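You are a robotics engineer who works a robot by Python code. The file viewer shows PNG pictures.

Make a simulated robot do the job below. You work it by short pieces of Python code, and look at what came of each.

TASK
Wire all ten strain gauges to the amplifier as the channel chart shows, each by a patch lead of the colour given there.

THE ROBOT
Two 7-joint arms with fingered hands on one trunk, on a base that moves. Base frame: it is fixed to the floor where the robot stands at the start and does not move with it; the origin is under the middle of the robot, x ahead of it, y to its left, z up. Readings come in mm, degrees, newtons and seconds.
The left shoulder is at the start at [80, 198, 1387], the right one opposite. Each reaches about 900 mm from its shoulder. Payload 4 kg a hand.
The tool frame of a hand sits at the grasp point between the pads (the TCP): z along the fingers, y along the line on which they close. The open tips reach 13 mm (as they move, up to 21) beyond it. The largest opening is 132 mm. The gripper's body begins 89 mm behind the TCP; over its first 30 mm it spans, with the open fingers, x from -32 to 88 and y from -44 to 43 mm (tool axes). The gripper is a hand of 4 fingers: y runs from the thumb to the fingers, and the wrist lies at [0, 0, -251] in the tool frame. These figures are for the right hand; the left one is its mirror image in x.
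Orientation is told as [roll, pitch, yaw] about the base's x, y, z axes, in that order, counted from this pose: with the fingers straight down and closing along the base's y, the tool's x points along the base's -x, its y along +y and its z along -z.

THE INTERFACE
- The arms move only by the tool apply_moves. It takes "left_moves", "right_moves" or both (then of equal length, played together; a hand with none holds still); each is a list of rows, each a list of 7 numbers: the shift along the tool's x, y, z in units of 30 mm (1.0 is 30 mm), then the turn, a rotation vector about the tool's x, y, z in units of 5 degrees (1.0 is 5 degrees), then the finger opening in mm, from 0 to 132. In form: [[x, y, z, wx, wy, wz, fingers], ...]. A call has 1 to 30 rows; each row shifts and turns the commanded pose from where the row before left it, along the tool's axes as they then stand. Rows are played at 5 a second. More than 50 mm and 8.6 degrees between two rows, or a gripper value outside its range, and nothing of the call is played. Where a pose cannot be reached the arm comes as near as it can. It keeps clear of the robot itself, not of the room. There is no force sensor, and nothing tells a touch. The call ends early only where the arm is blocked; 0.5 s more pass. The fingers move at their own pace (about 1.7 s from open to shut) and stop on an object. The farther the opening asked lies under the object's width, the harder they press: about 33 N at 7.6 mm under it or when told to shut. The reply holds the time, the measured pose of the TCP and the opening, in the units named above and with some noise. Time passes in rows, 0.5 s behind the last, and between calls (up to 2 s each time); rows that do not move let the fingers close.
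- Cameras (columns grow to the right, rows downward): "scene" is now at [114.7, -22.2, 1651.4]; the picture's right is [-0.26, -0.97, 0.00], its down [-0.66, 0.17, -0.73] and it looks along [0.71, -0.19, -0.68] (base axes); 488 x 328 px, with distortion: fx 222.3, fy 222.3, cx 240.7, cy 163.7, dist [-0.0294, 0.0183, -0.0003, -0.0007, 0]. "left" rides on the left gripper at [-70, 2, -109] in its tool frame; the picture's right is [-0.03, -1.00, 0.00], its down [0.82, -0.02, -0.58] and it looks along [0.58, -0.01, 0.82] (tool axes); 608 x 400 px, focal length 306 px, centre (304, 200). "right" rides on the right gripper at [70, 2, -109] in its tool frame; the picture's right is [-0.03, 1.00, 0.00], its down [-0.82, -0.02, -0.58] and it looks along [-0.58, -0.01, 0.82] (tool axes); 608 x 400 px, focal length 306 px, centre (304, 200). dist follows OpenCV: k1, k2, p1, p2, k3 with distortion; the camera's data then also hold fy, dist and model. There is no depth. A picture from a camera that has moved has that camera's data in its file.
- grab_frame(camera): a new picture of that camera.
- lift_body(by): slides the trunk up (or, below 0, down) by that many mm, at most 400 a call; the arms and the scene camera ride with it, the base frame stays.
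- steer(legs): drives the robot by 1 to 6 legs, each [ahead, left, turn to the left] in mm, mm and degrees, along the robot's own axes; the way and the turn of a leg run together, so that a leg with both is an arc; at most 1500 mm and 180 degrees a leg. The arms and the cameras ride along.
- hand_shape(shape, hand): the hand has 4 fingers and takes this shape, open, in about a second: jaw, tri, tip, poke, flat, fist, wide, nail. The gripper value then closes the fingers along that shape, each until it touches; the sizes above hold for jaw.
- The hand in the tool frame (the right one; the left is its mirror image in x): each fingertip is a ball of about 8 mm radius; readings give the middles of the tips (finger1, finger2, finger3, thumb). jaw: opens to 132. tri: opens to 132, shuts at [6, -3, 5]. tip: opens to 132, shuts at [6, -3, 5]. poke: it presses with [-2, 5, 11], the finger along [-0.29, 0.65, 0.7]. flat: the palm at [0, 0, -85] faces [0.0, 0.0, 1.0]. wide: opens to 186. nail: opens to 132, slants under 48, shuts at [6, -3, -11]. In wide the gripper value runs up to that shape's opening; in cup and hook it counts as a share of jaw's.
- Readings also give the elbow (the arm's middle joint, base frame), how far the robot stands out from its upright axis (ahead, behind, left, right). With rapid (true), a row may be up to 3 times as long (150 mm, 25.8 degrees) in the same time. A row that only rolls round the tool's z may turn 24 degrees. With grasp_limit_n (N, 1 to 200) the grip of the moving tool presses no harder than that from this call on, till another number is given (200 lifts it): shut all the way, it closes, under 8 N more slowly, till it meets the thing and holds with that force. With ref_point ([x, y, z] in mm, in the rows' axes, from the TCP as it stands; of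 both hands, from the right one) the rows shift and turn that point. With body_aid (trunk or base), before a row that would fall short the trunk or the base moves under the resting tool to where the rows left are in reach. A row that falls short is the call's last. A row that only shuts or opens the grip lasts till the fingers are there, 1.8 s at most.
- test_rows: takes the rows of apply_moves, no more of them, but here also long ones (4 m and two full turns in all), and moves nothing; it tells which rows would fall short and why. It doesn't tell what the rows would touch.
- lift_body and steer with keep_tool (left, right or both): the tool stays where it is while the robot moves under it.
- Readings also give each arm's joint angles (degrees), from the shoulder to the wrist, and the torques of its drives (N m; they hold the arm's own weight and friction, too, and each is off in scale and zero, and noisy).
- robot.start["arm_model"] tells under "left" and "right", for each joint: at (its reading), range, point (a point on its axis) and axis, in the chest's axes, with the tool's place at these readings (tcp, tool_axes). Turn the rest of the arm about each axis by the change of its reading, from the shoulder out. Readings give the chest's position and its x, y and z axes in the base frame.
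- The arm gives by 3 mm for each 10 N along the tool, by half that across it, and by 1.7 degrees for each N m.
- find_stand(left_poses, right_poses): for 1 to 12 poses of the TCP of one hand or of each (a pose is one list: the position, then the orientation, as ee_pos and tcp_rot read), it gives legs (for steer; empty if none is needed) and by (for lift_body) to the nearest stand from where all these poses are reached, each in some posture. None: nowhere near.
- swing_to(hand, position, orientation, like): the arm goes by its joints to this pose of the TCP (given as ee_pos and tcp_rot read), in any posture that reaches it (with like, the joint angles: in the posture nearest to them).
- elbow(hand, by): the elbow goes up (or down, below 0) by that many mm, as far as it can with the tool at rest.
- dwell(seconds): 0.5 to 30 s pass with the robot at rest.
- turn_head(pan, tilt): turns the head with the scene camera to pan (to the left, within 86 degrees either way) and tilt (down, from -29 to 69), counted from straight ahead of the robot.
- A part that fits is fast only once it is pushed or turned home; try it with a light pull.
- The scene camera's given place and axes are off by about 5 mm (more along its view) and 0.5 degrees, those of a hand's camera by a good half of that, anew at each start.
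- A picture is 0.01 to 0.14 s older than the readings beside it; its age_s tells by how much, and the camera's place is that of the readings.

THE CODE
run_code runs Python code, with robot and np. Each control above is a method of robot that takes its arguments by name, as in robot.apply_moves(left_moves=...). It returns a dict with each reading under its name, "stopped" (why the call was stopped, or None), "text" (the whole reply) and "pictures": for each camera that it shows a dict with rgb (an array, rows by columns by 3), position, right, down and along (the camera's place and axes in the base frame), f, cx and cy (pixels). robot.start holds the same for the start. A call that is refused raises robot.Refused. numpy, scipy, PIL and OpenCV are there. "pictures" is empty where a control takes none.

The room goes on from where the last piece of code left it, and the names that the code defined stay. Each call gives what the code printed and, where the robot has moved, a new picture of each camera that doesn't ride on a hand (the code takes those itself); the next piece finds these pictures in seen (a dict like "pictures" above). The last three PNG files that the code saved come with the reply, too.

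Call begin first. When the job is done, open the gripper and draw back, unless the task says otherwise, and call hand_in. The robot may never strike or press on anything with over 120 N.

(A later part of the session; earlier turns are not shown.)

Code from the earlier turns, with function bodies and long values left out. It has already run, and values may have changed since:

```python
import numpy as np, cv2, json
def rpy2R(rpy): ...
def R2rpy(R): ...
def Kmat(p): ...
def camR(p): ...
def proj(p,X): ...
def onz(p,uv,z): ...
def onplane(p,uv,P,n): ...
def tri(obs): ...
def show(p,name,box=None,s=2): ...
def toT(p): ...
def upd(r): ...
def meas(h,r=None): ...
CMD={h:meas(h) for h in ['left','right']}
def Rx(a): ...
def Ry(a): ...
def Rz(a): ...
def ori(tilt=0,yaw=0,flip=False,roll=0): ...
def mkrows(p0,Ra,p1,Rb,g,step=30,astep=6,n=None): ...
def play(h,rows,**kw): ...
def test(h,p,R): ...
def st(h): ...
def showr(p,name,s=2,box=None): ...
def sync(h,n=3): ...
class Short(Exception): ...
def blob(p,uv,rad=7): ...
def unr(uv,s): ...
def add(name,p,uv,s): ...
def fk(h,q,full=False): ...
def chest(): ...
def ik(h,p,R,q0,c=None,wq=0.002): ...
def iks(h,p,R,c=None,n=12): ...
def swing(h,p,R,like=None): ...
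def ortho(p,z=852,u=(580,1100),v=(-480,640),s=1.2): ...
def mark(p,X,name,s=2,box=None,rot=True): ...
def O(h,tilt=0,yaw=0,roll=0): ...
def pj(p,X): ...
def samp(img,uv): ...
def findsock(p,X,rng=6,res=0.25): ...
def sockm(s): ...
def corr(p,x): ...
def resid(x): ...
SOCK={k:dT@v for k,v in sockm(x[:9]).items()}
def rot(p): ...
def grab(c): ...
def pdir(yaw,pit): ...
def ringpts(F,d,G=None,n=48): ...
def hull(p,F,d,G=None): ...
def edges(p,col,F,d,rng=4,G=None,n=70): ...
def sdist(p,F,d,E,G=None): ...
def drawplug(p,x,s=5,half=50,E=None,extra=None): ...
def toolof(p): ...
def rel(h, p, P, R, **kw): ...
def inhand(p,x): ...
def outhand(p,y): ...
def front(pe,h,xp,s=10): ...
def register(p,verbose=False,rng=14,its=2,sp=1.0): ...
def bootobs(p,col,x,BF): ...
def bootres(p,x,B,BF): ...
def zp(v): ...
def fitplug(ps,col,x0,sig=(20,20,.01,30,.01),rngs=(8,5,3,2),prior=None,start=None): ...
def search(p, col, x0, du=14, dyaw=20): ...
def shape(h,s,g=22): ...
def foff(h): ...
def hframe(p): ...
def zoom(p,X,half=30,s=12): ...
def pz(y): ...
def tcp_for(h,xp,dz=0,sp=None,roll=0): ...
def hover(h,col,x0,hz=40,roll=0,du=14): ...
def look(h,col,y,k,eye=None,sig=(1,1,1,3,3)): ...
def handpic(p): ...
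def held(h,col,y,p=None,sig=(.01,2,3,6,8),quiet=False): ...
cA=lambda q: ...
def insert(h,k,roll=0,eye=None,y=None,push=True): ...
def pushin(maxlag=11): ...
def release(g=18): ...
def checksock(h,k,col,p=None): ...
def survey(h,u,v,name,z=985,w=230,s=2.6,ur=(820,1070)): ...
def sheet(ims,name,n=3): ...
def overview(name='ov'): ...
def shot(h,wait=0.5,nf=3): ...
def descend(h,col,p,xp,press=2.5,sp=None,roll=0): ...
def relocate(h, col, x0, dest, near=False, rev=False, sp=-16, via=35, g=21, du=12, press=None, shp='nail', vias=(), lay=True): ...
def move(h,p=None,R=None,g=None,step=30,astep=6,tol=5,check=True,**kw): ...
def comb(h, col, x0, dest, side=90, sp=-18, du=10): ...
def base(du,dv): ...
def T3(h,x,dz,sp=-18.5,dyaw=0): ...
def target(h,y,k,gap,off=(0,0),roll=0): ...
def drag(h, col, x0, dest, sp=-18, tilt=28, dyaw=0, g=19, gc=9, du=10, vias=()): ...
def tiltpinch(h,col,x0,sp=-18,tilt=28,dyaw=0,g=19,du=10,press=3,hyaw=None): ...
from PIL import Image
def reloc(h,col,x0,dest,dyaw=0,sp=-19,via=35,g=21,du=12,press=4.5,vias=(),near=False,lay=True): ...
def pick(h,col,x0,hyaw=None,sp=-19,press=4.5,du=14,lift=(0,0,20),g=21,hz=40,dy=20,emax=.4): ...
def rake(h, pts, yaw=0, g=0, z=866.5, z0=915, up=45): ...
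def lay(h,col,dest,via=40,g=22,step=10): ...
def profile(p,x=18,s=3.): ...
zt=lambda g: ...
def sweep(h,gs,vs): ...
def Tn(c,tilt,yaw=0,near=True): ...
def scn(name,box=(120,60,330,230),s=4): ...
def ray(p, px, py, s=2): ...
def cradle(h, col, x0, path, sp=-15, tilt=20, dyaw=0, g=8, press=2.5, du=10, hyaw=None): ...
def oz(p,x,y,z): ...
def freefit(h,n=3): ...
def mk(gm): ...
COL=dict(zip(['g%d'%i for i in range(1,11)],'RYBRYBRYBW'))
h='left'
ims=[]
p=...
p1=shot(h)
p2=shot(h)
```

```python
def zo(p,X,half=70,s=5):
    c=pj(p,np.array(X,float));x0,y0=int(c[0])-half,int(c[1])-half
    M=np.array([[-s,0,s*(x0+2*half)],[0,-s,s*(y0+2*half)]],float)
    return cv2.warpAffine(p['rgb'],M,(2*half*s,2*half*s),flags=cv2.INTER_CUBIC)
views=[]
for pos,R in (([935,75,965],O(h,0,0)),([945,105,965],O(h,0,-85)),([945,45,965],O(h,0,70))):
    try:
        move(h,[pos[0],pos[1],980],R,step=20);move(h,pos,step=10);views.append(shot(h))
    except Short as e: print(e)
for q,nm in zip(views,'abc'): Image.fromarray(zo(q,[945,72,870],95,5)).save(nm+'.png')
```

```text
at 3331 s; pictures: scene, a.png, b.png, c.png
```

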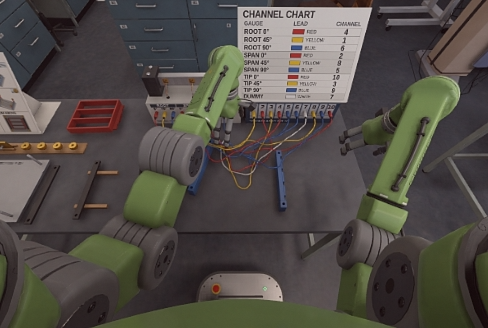

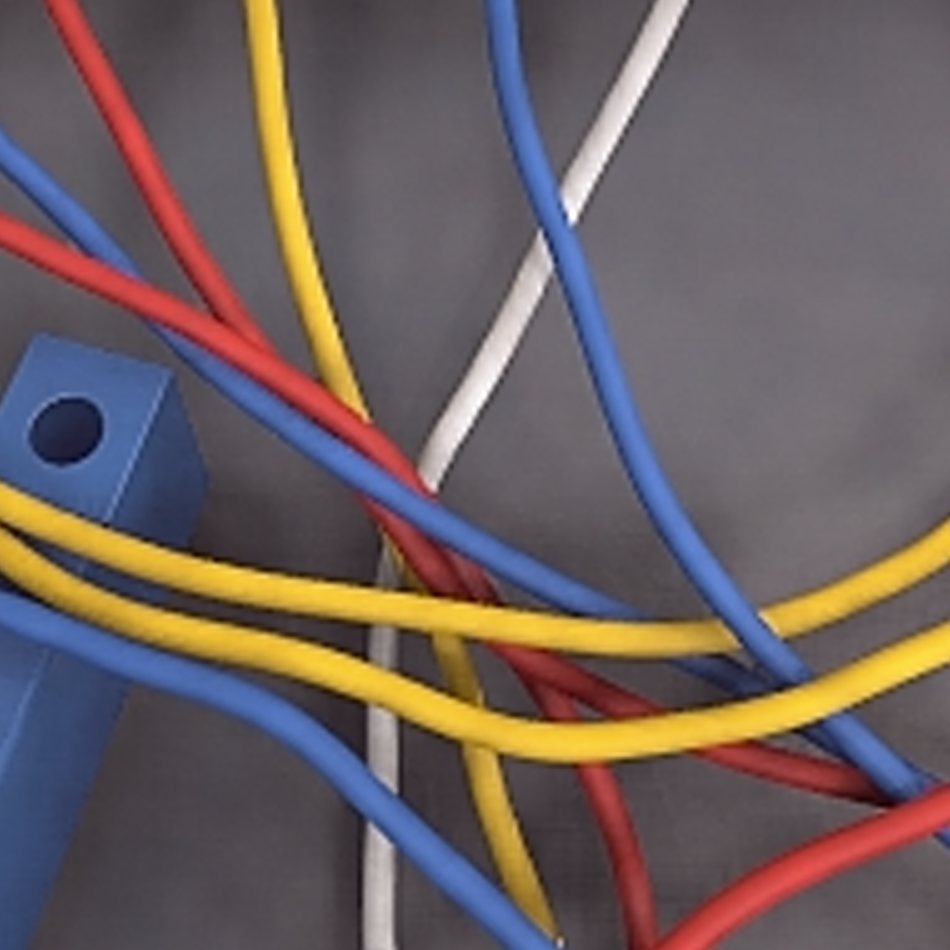

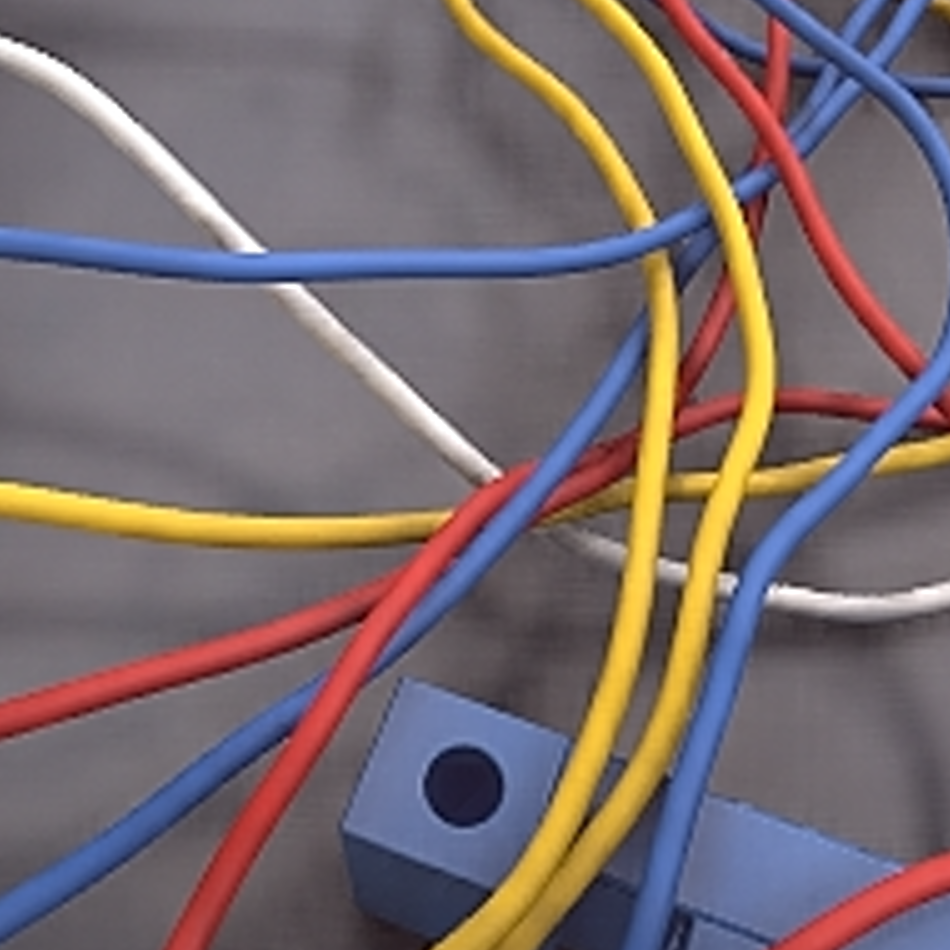

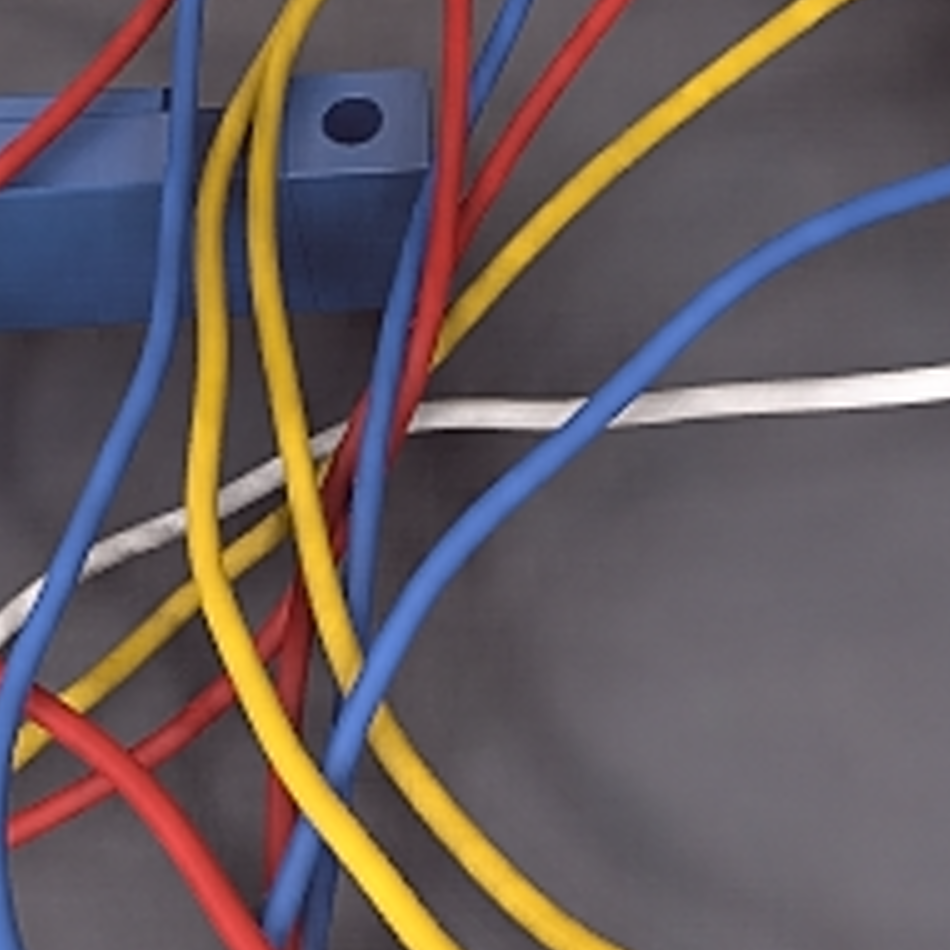

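```python
views=[]
for pos,R in (([900,62,960],O(h,22,0)),([905,35,950],O(h,22,45)),([915,105,950],O(h,22,-50)),([945,85,965],O(h,0,-125))):
    try:
        move(h,[pos[0],pos[1],980],R,step=20);move(h,pos,step=10);views.append(shot(h))
    except Short as e: print(e)
sheet([zo(q,[935,65,862],50,6) for q in views],'a',2)
```

```text
at 3349 s; pictures: scene, a.png
```

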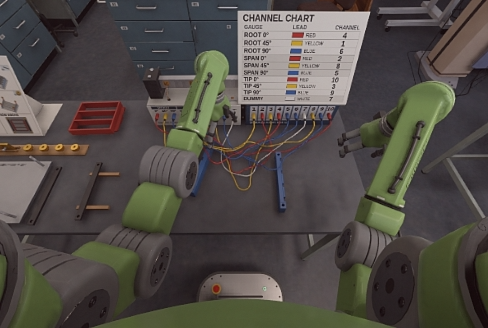

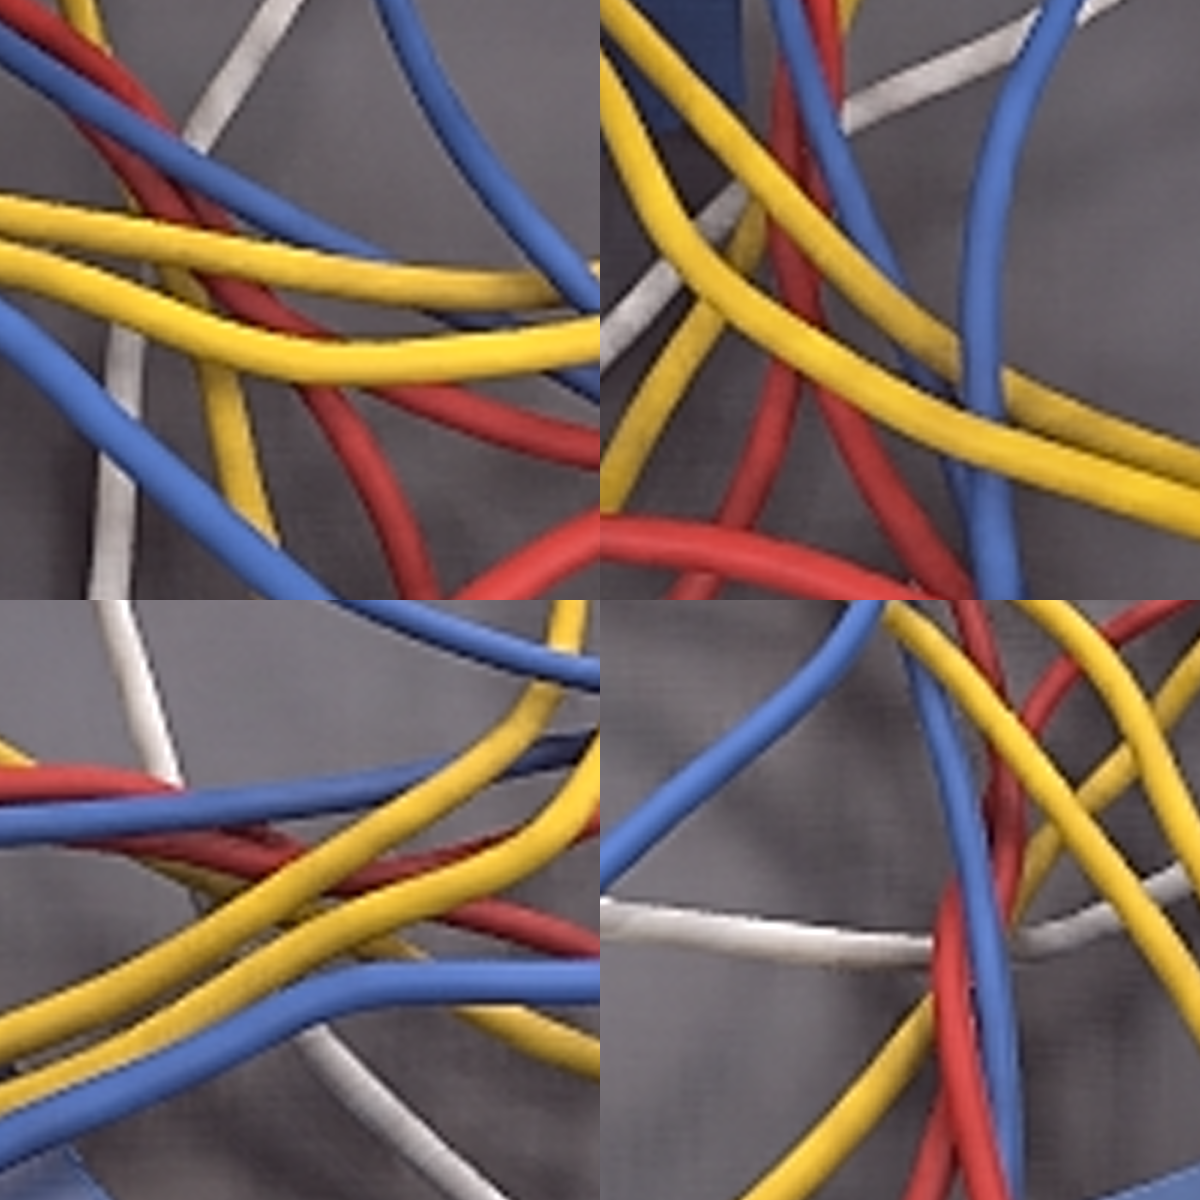

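```python
move(h,[930,150,1010],O(h,5,-40),step=25)
move(h,[850,400,1050],O(h,15,0),g=100,step=30)
move('right',g=100)
base(-260,0)
upd(robot.dwell(seconds=3))
s=grab('scene')
Image.fromarray(cv2.resize(s['rgb'],None,fx=2.5,fy=2.5,interpolation=cv2.INTER_CUBIC)).save('a.png')
s0=dict(robot.start['pictures']['scene'])
for hh in('left','right'): print(hh,meas(hh)[0])
```

```text
chest [  67.04    9.33 1324.1 ]
left [ 590.07  399.36 1051.  ]
right [ 546.6  -345.94 1040.9 ]
at 3363 s; pictures: scene, a.png
```

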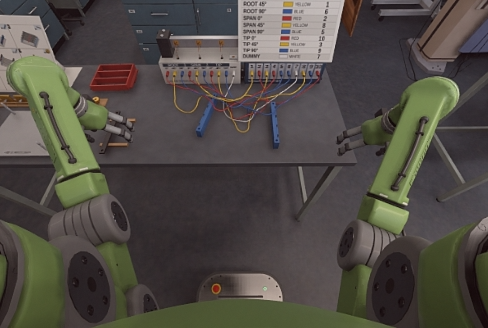

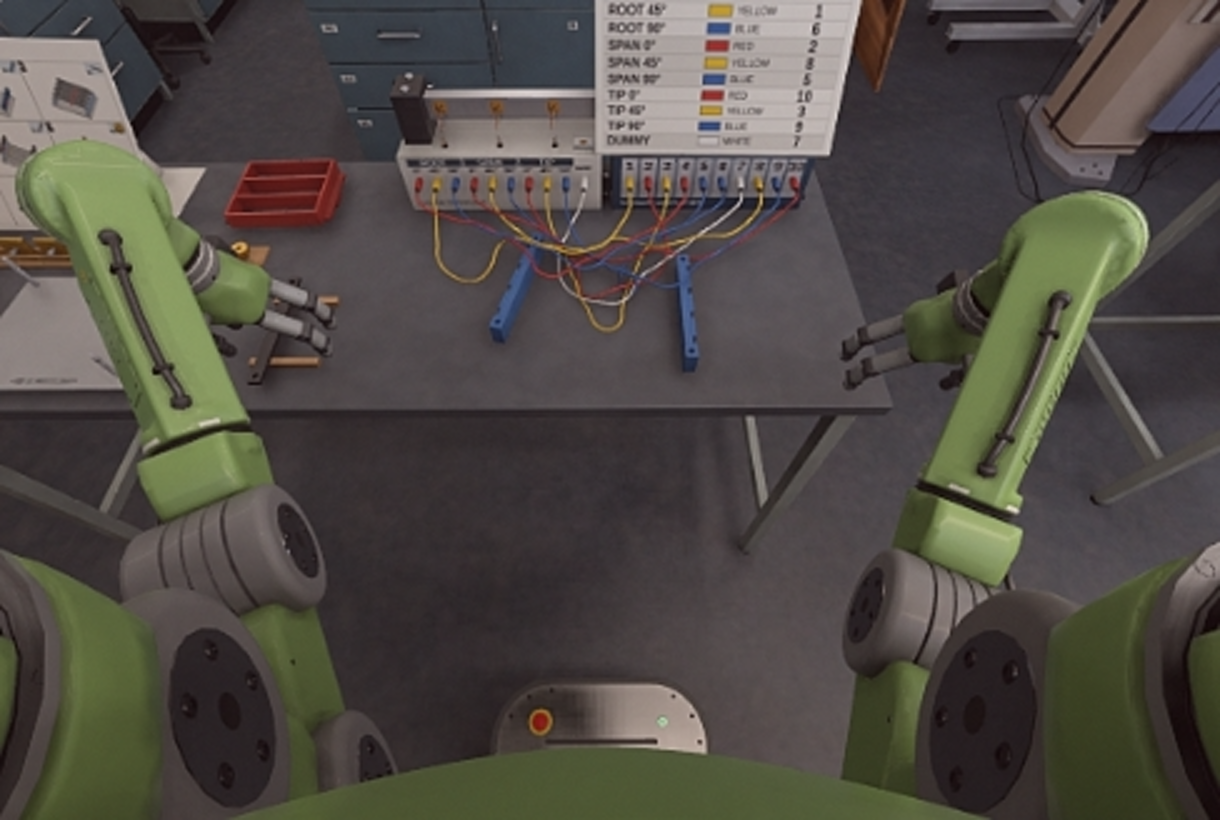

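```python
a=ortho(toT(s0),852,(580,1150),(-480,760),.9);b=ortho(s,852,(580,1150),(-480,760),.9)
Image.fromarray(np.vstack([a,b])).save('a.png')
```

```text
at 3363 s; pictures: a.png
```

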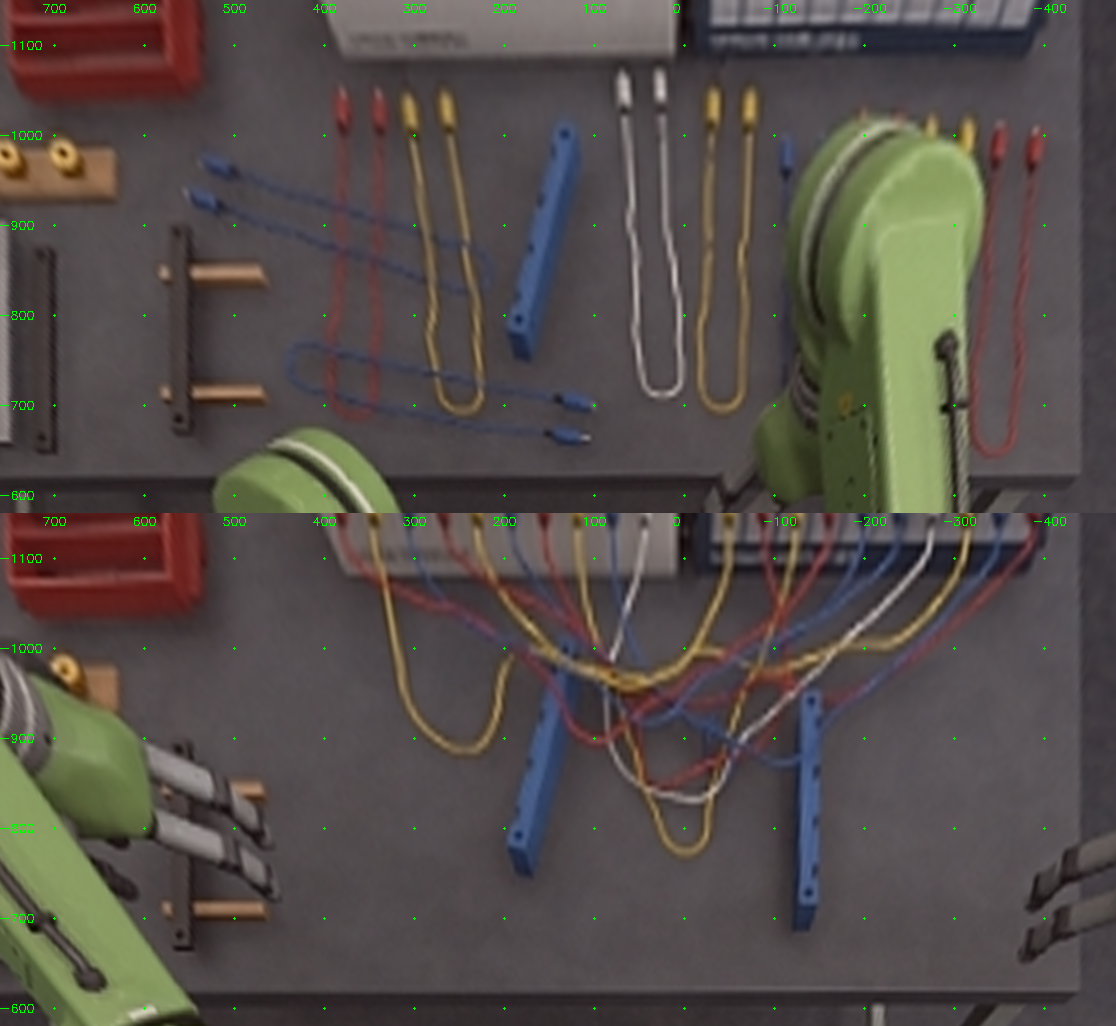

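Request:
hand_in()

```text
Handed in.
```

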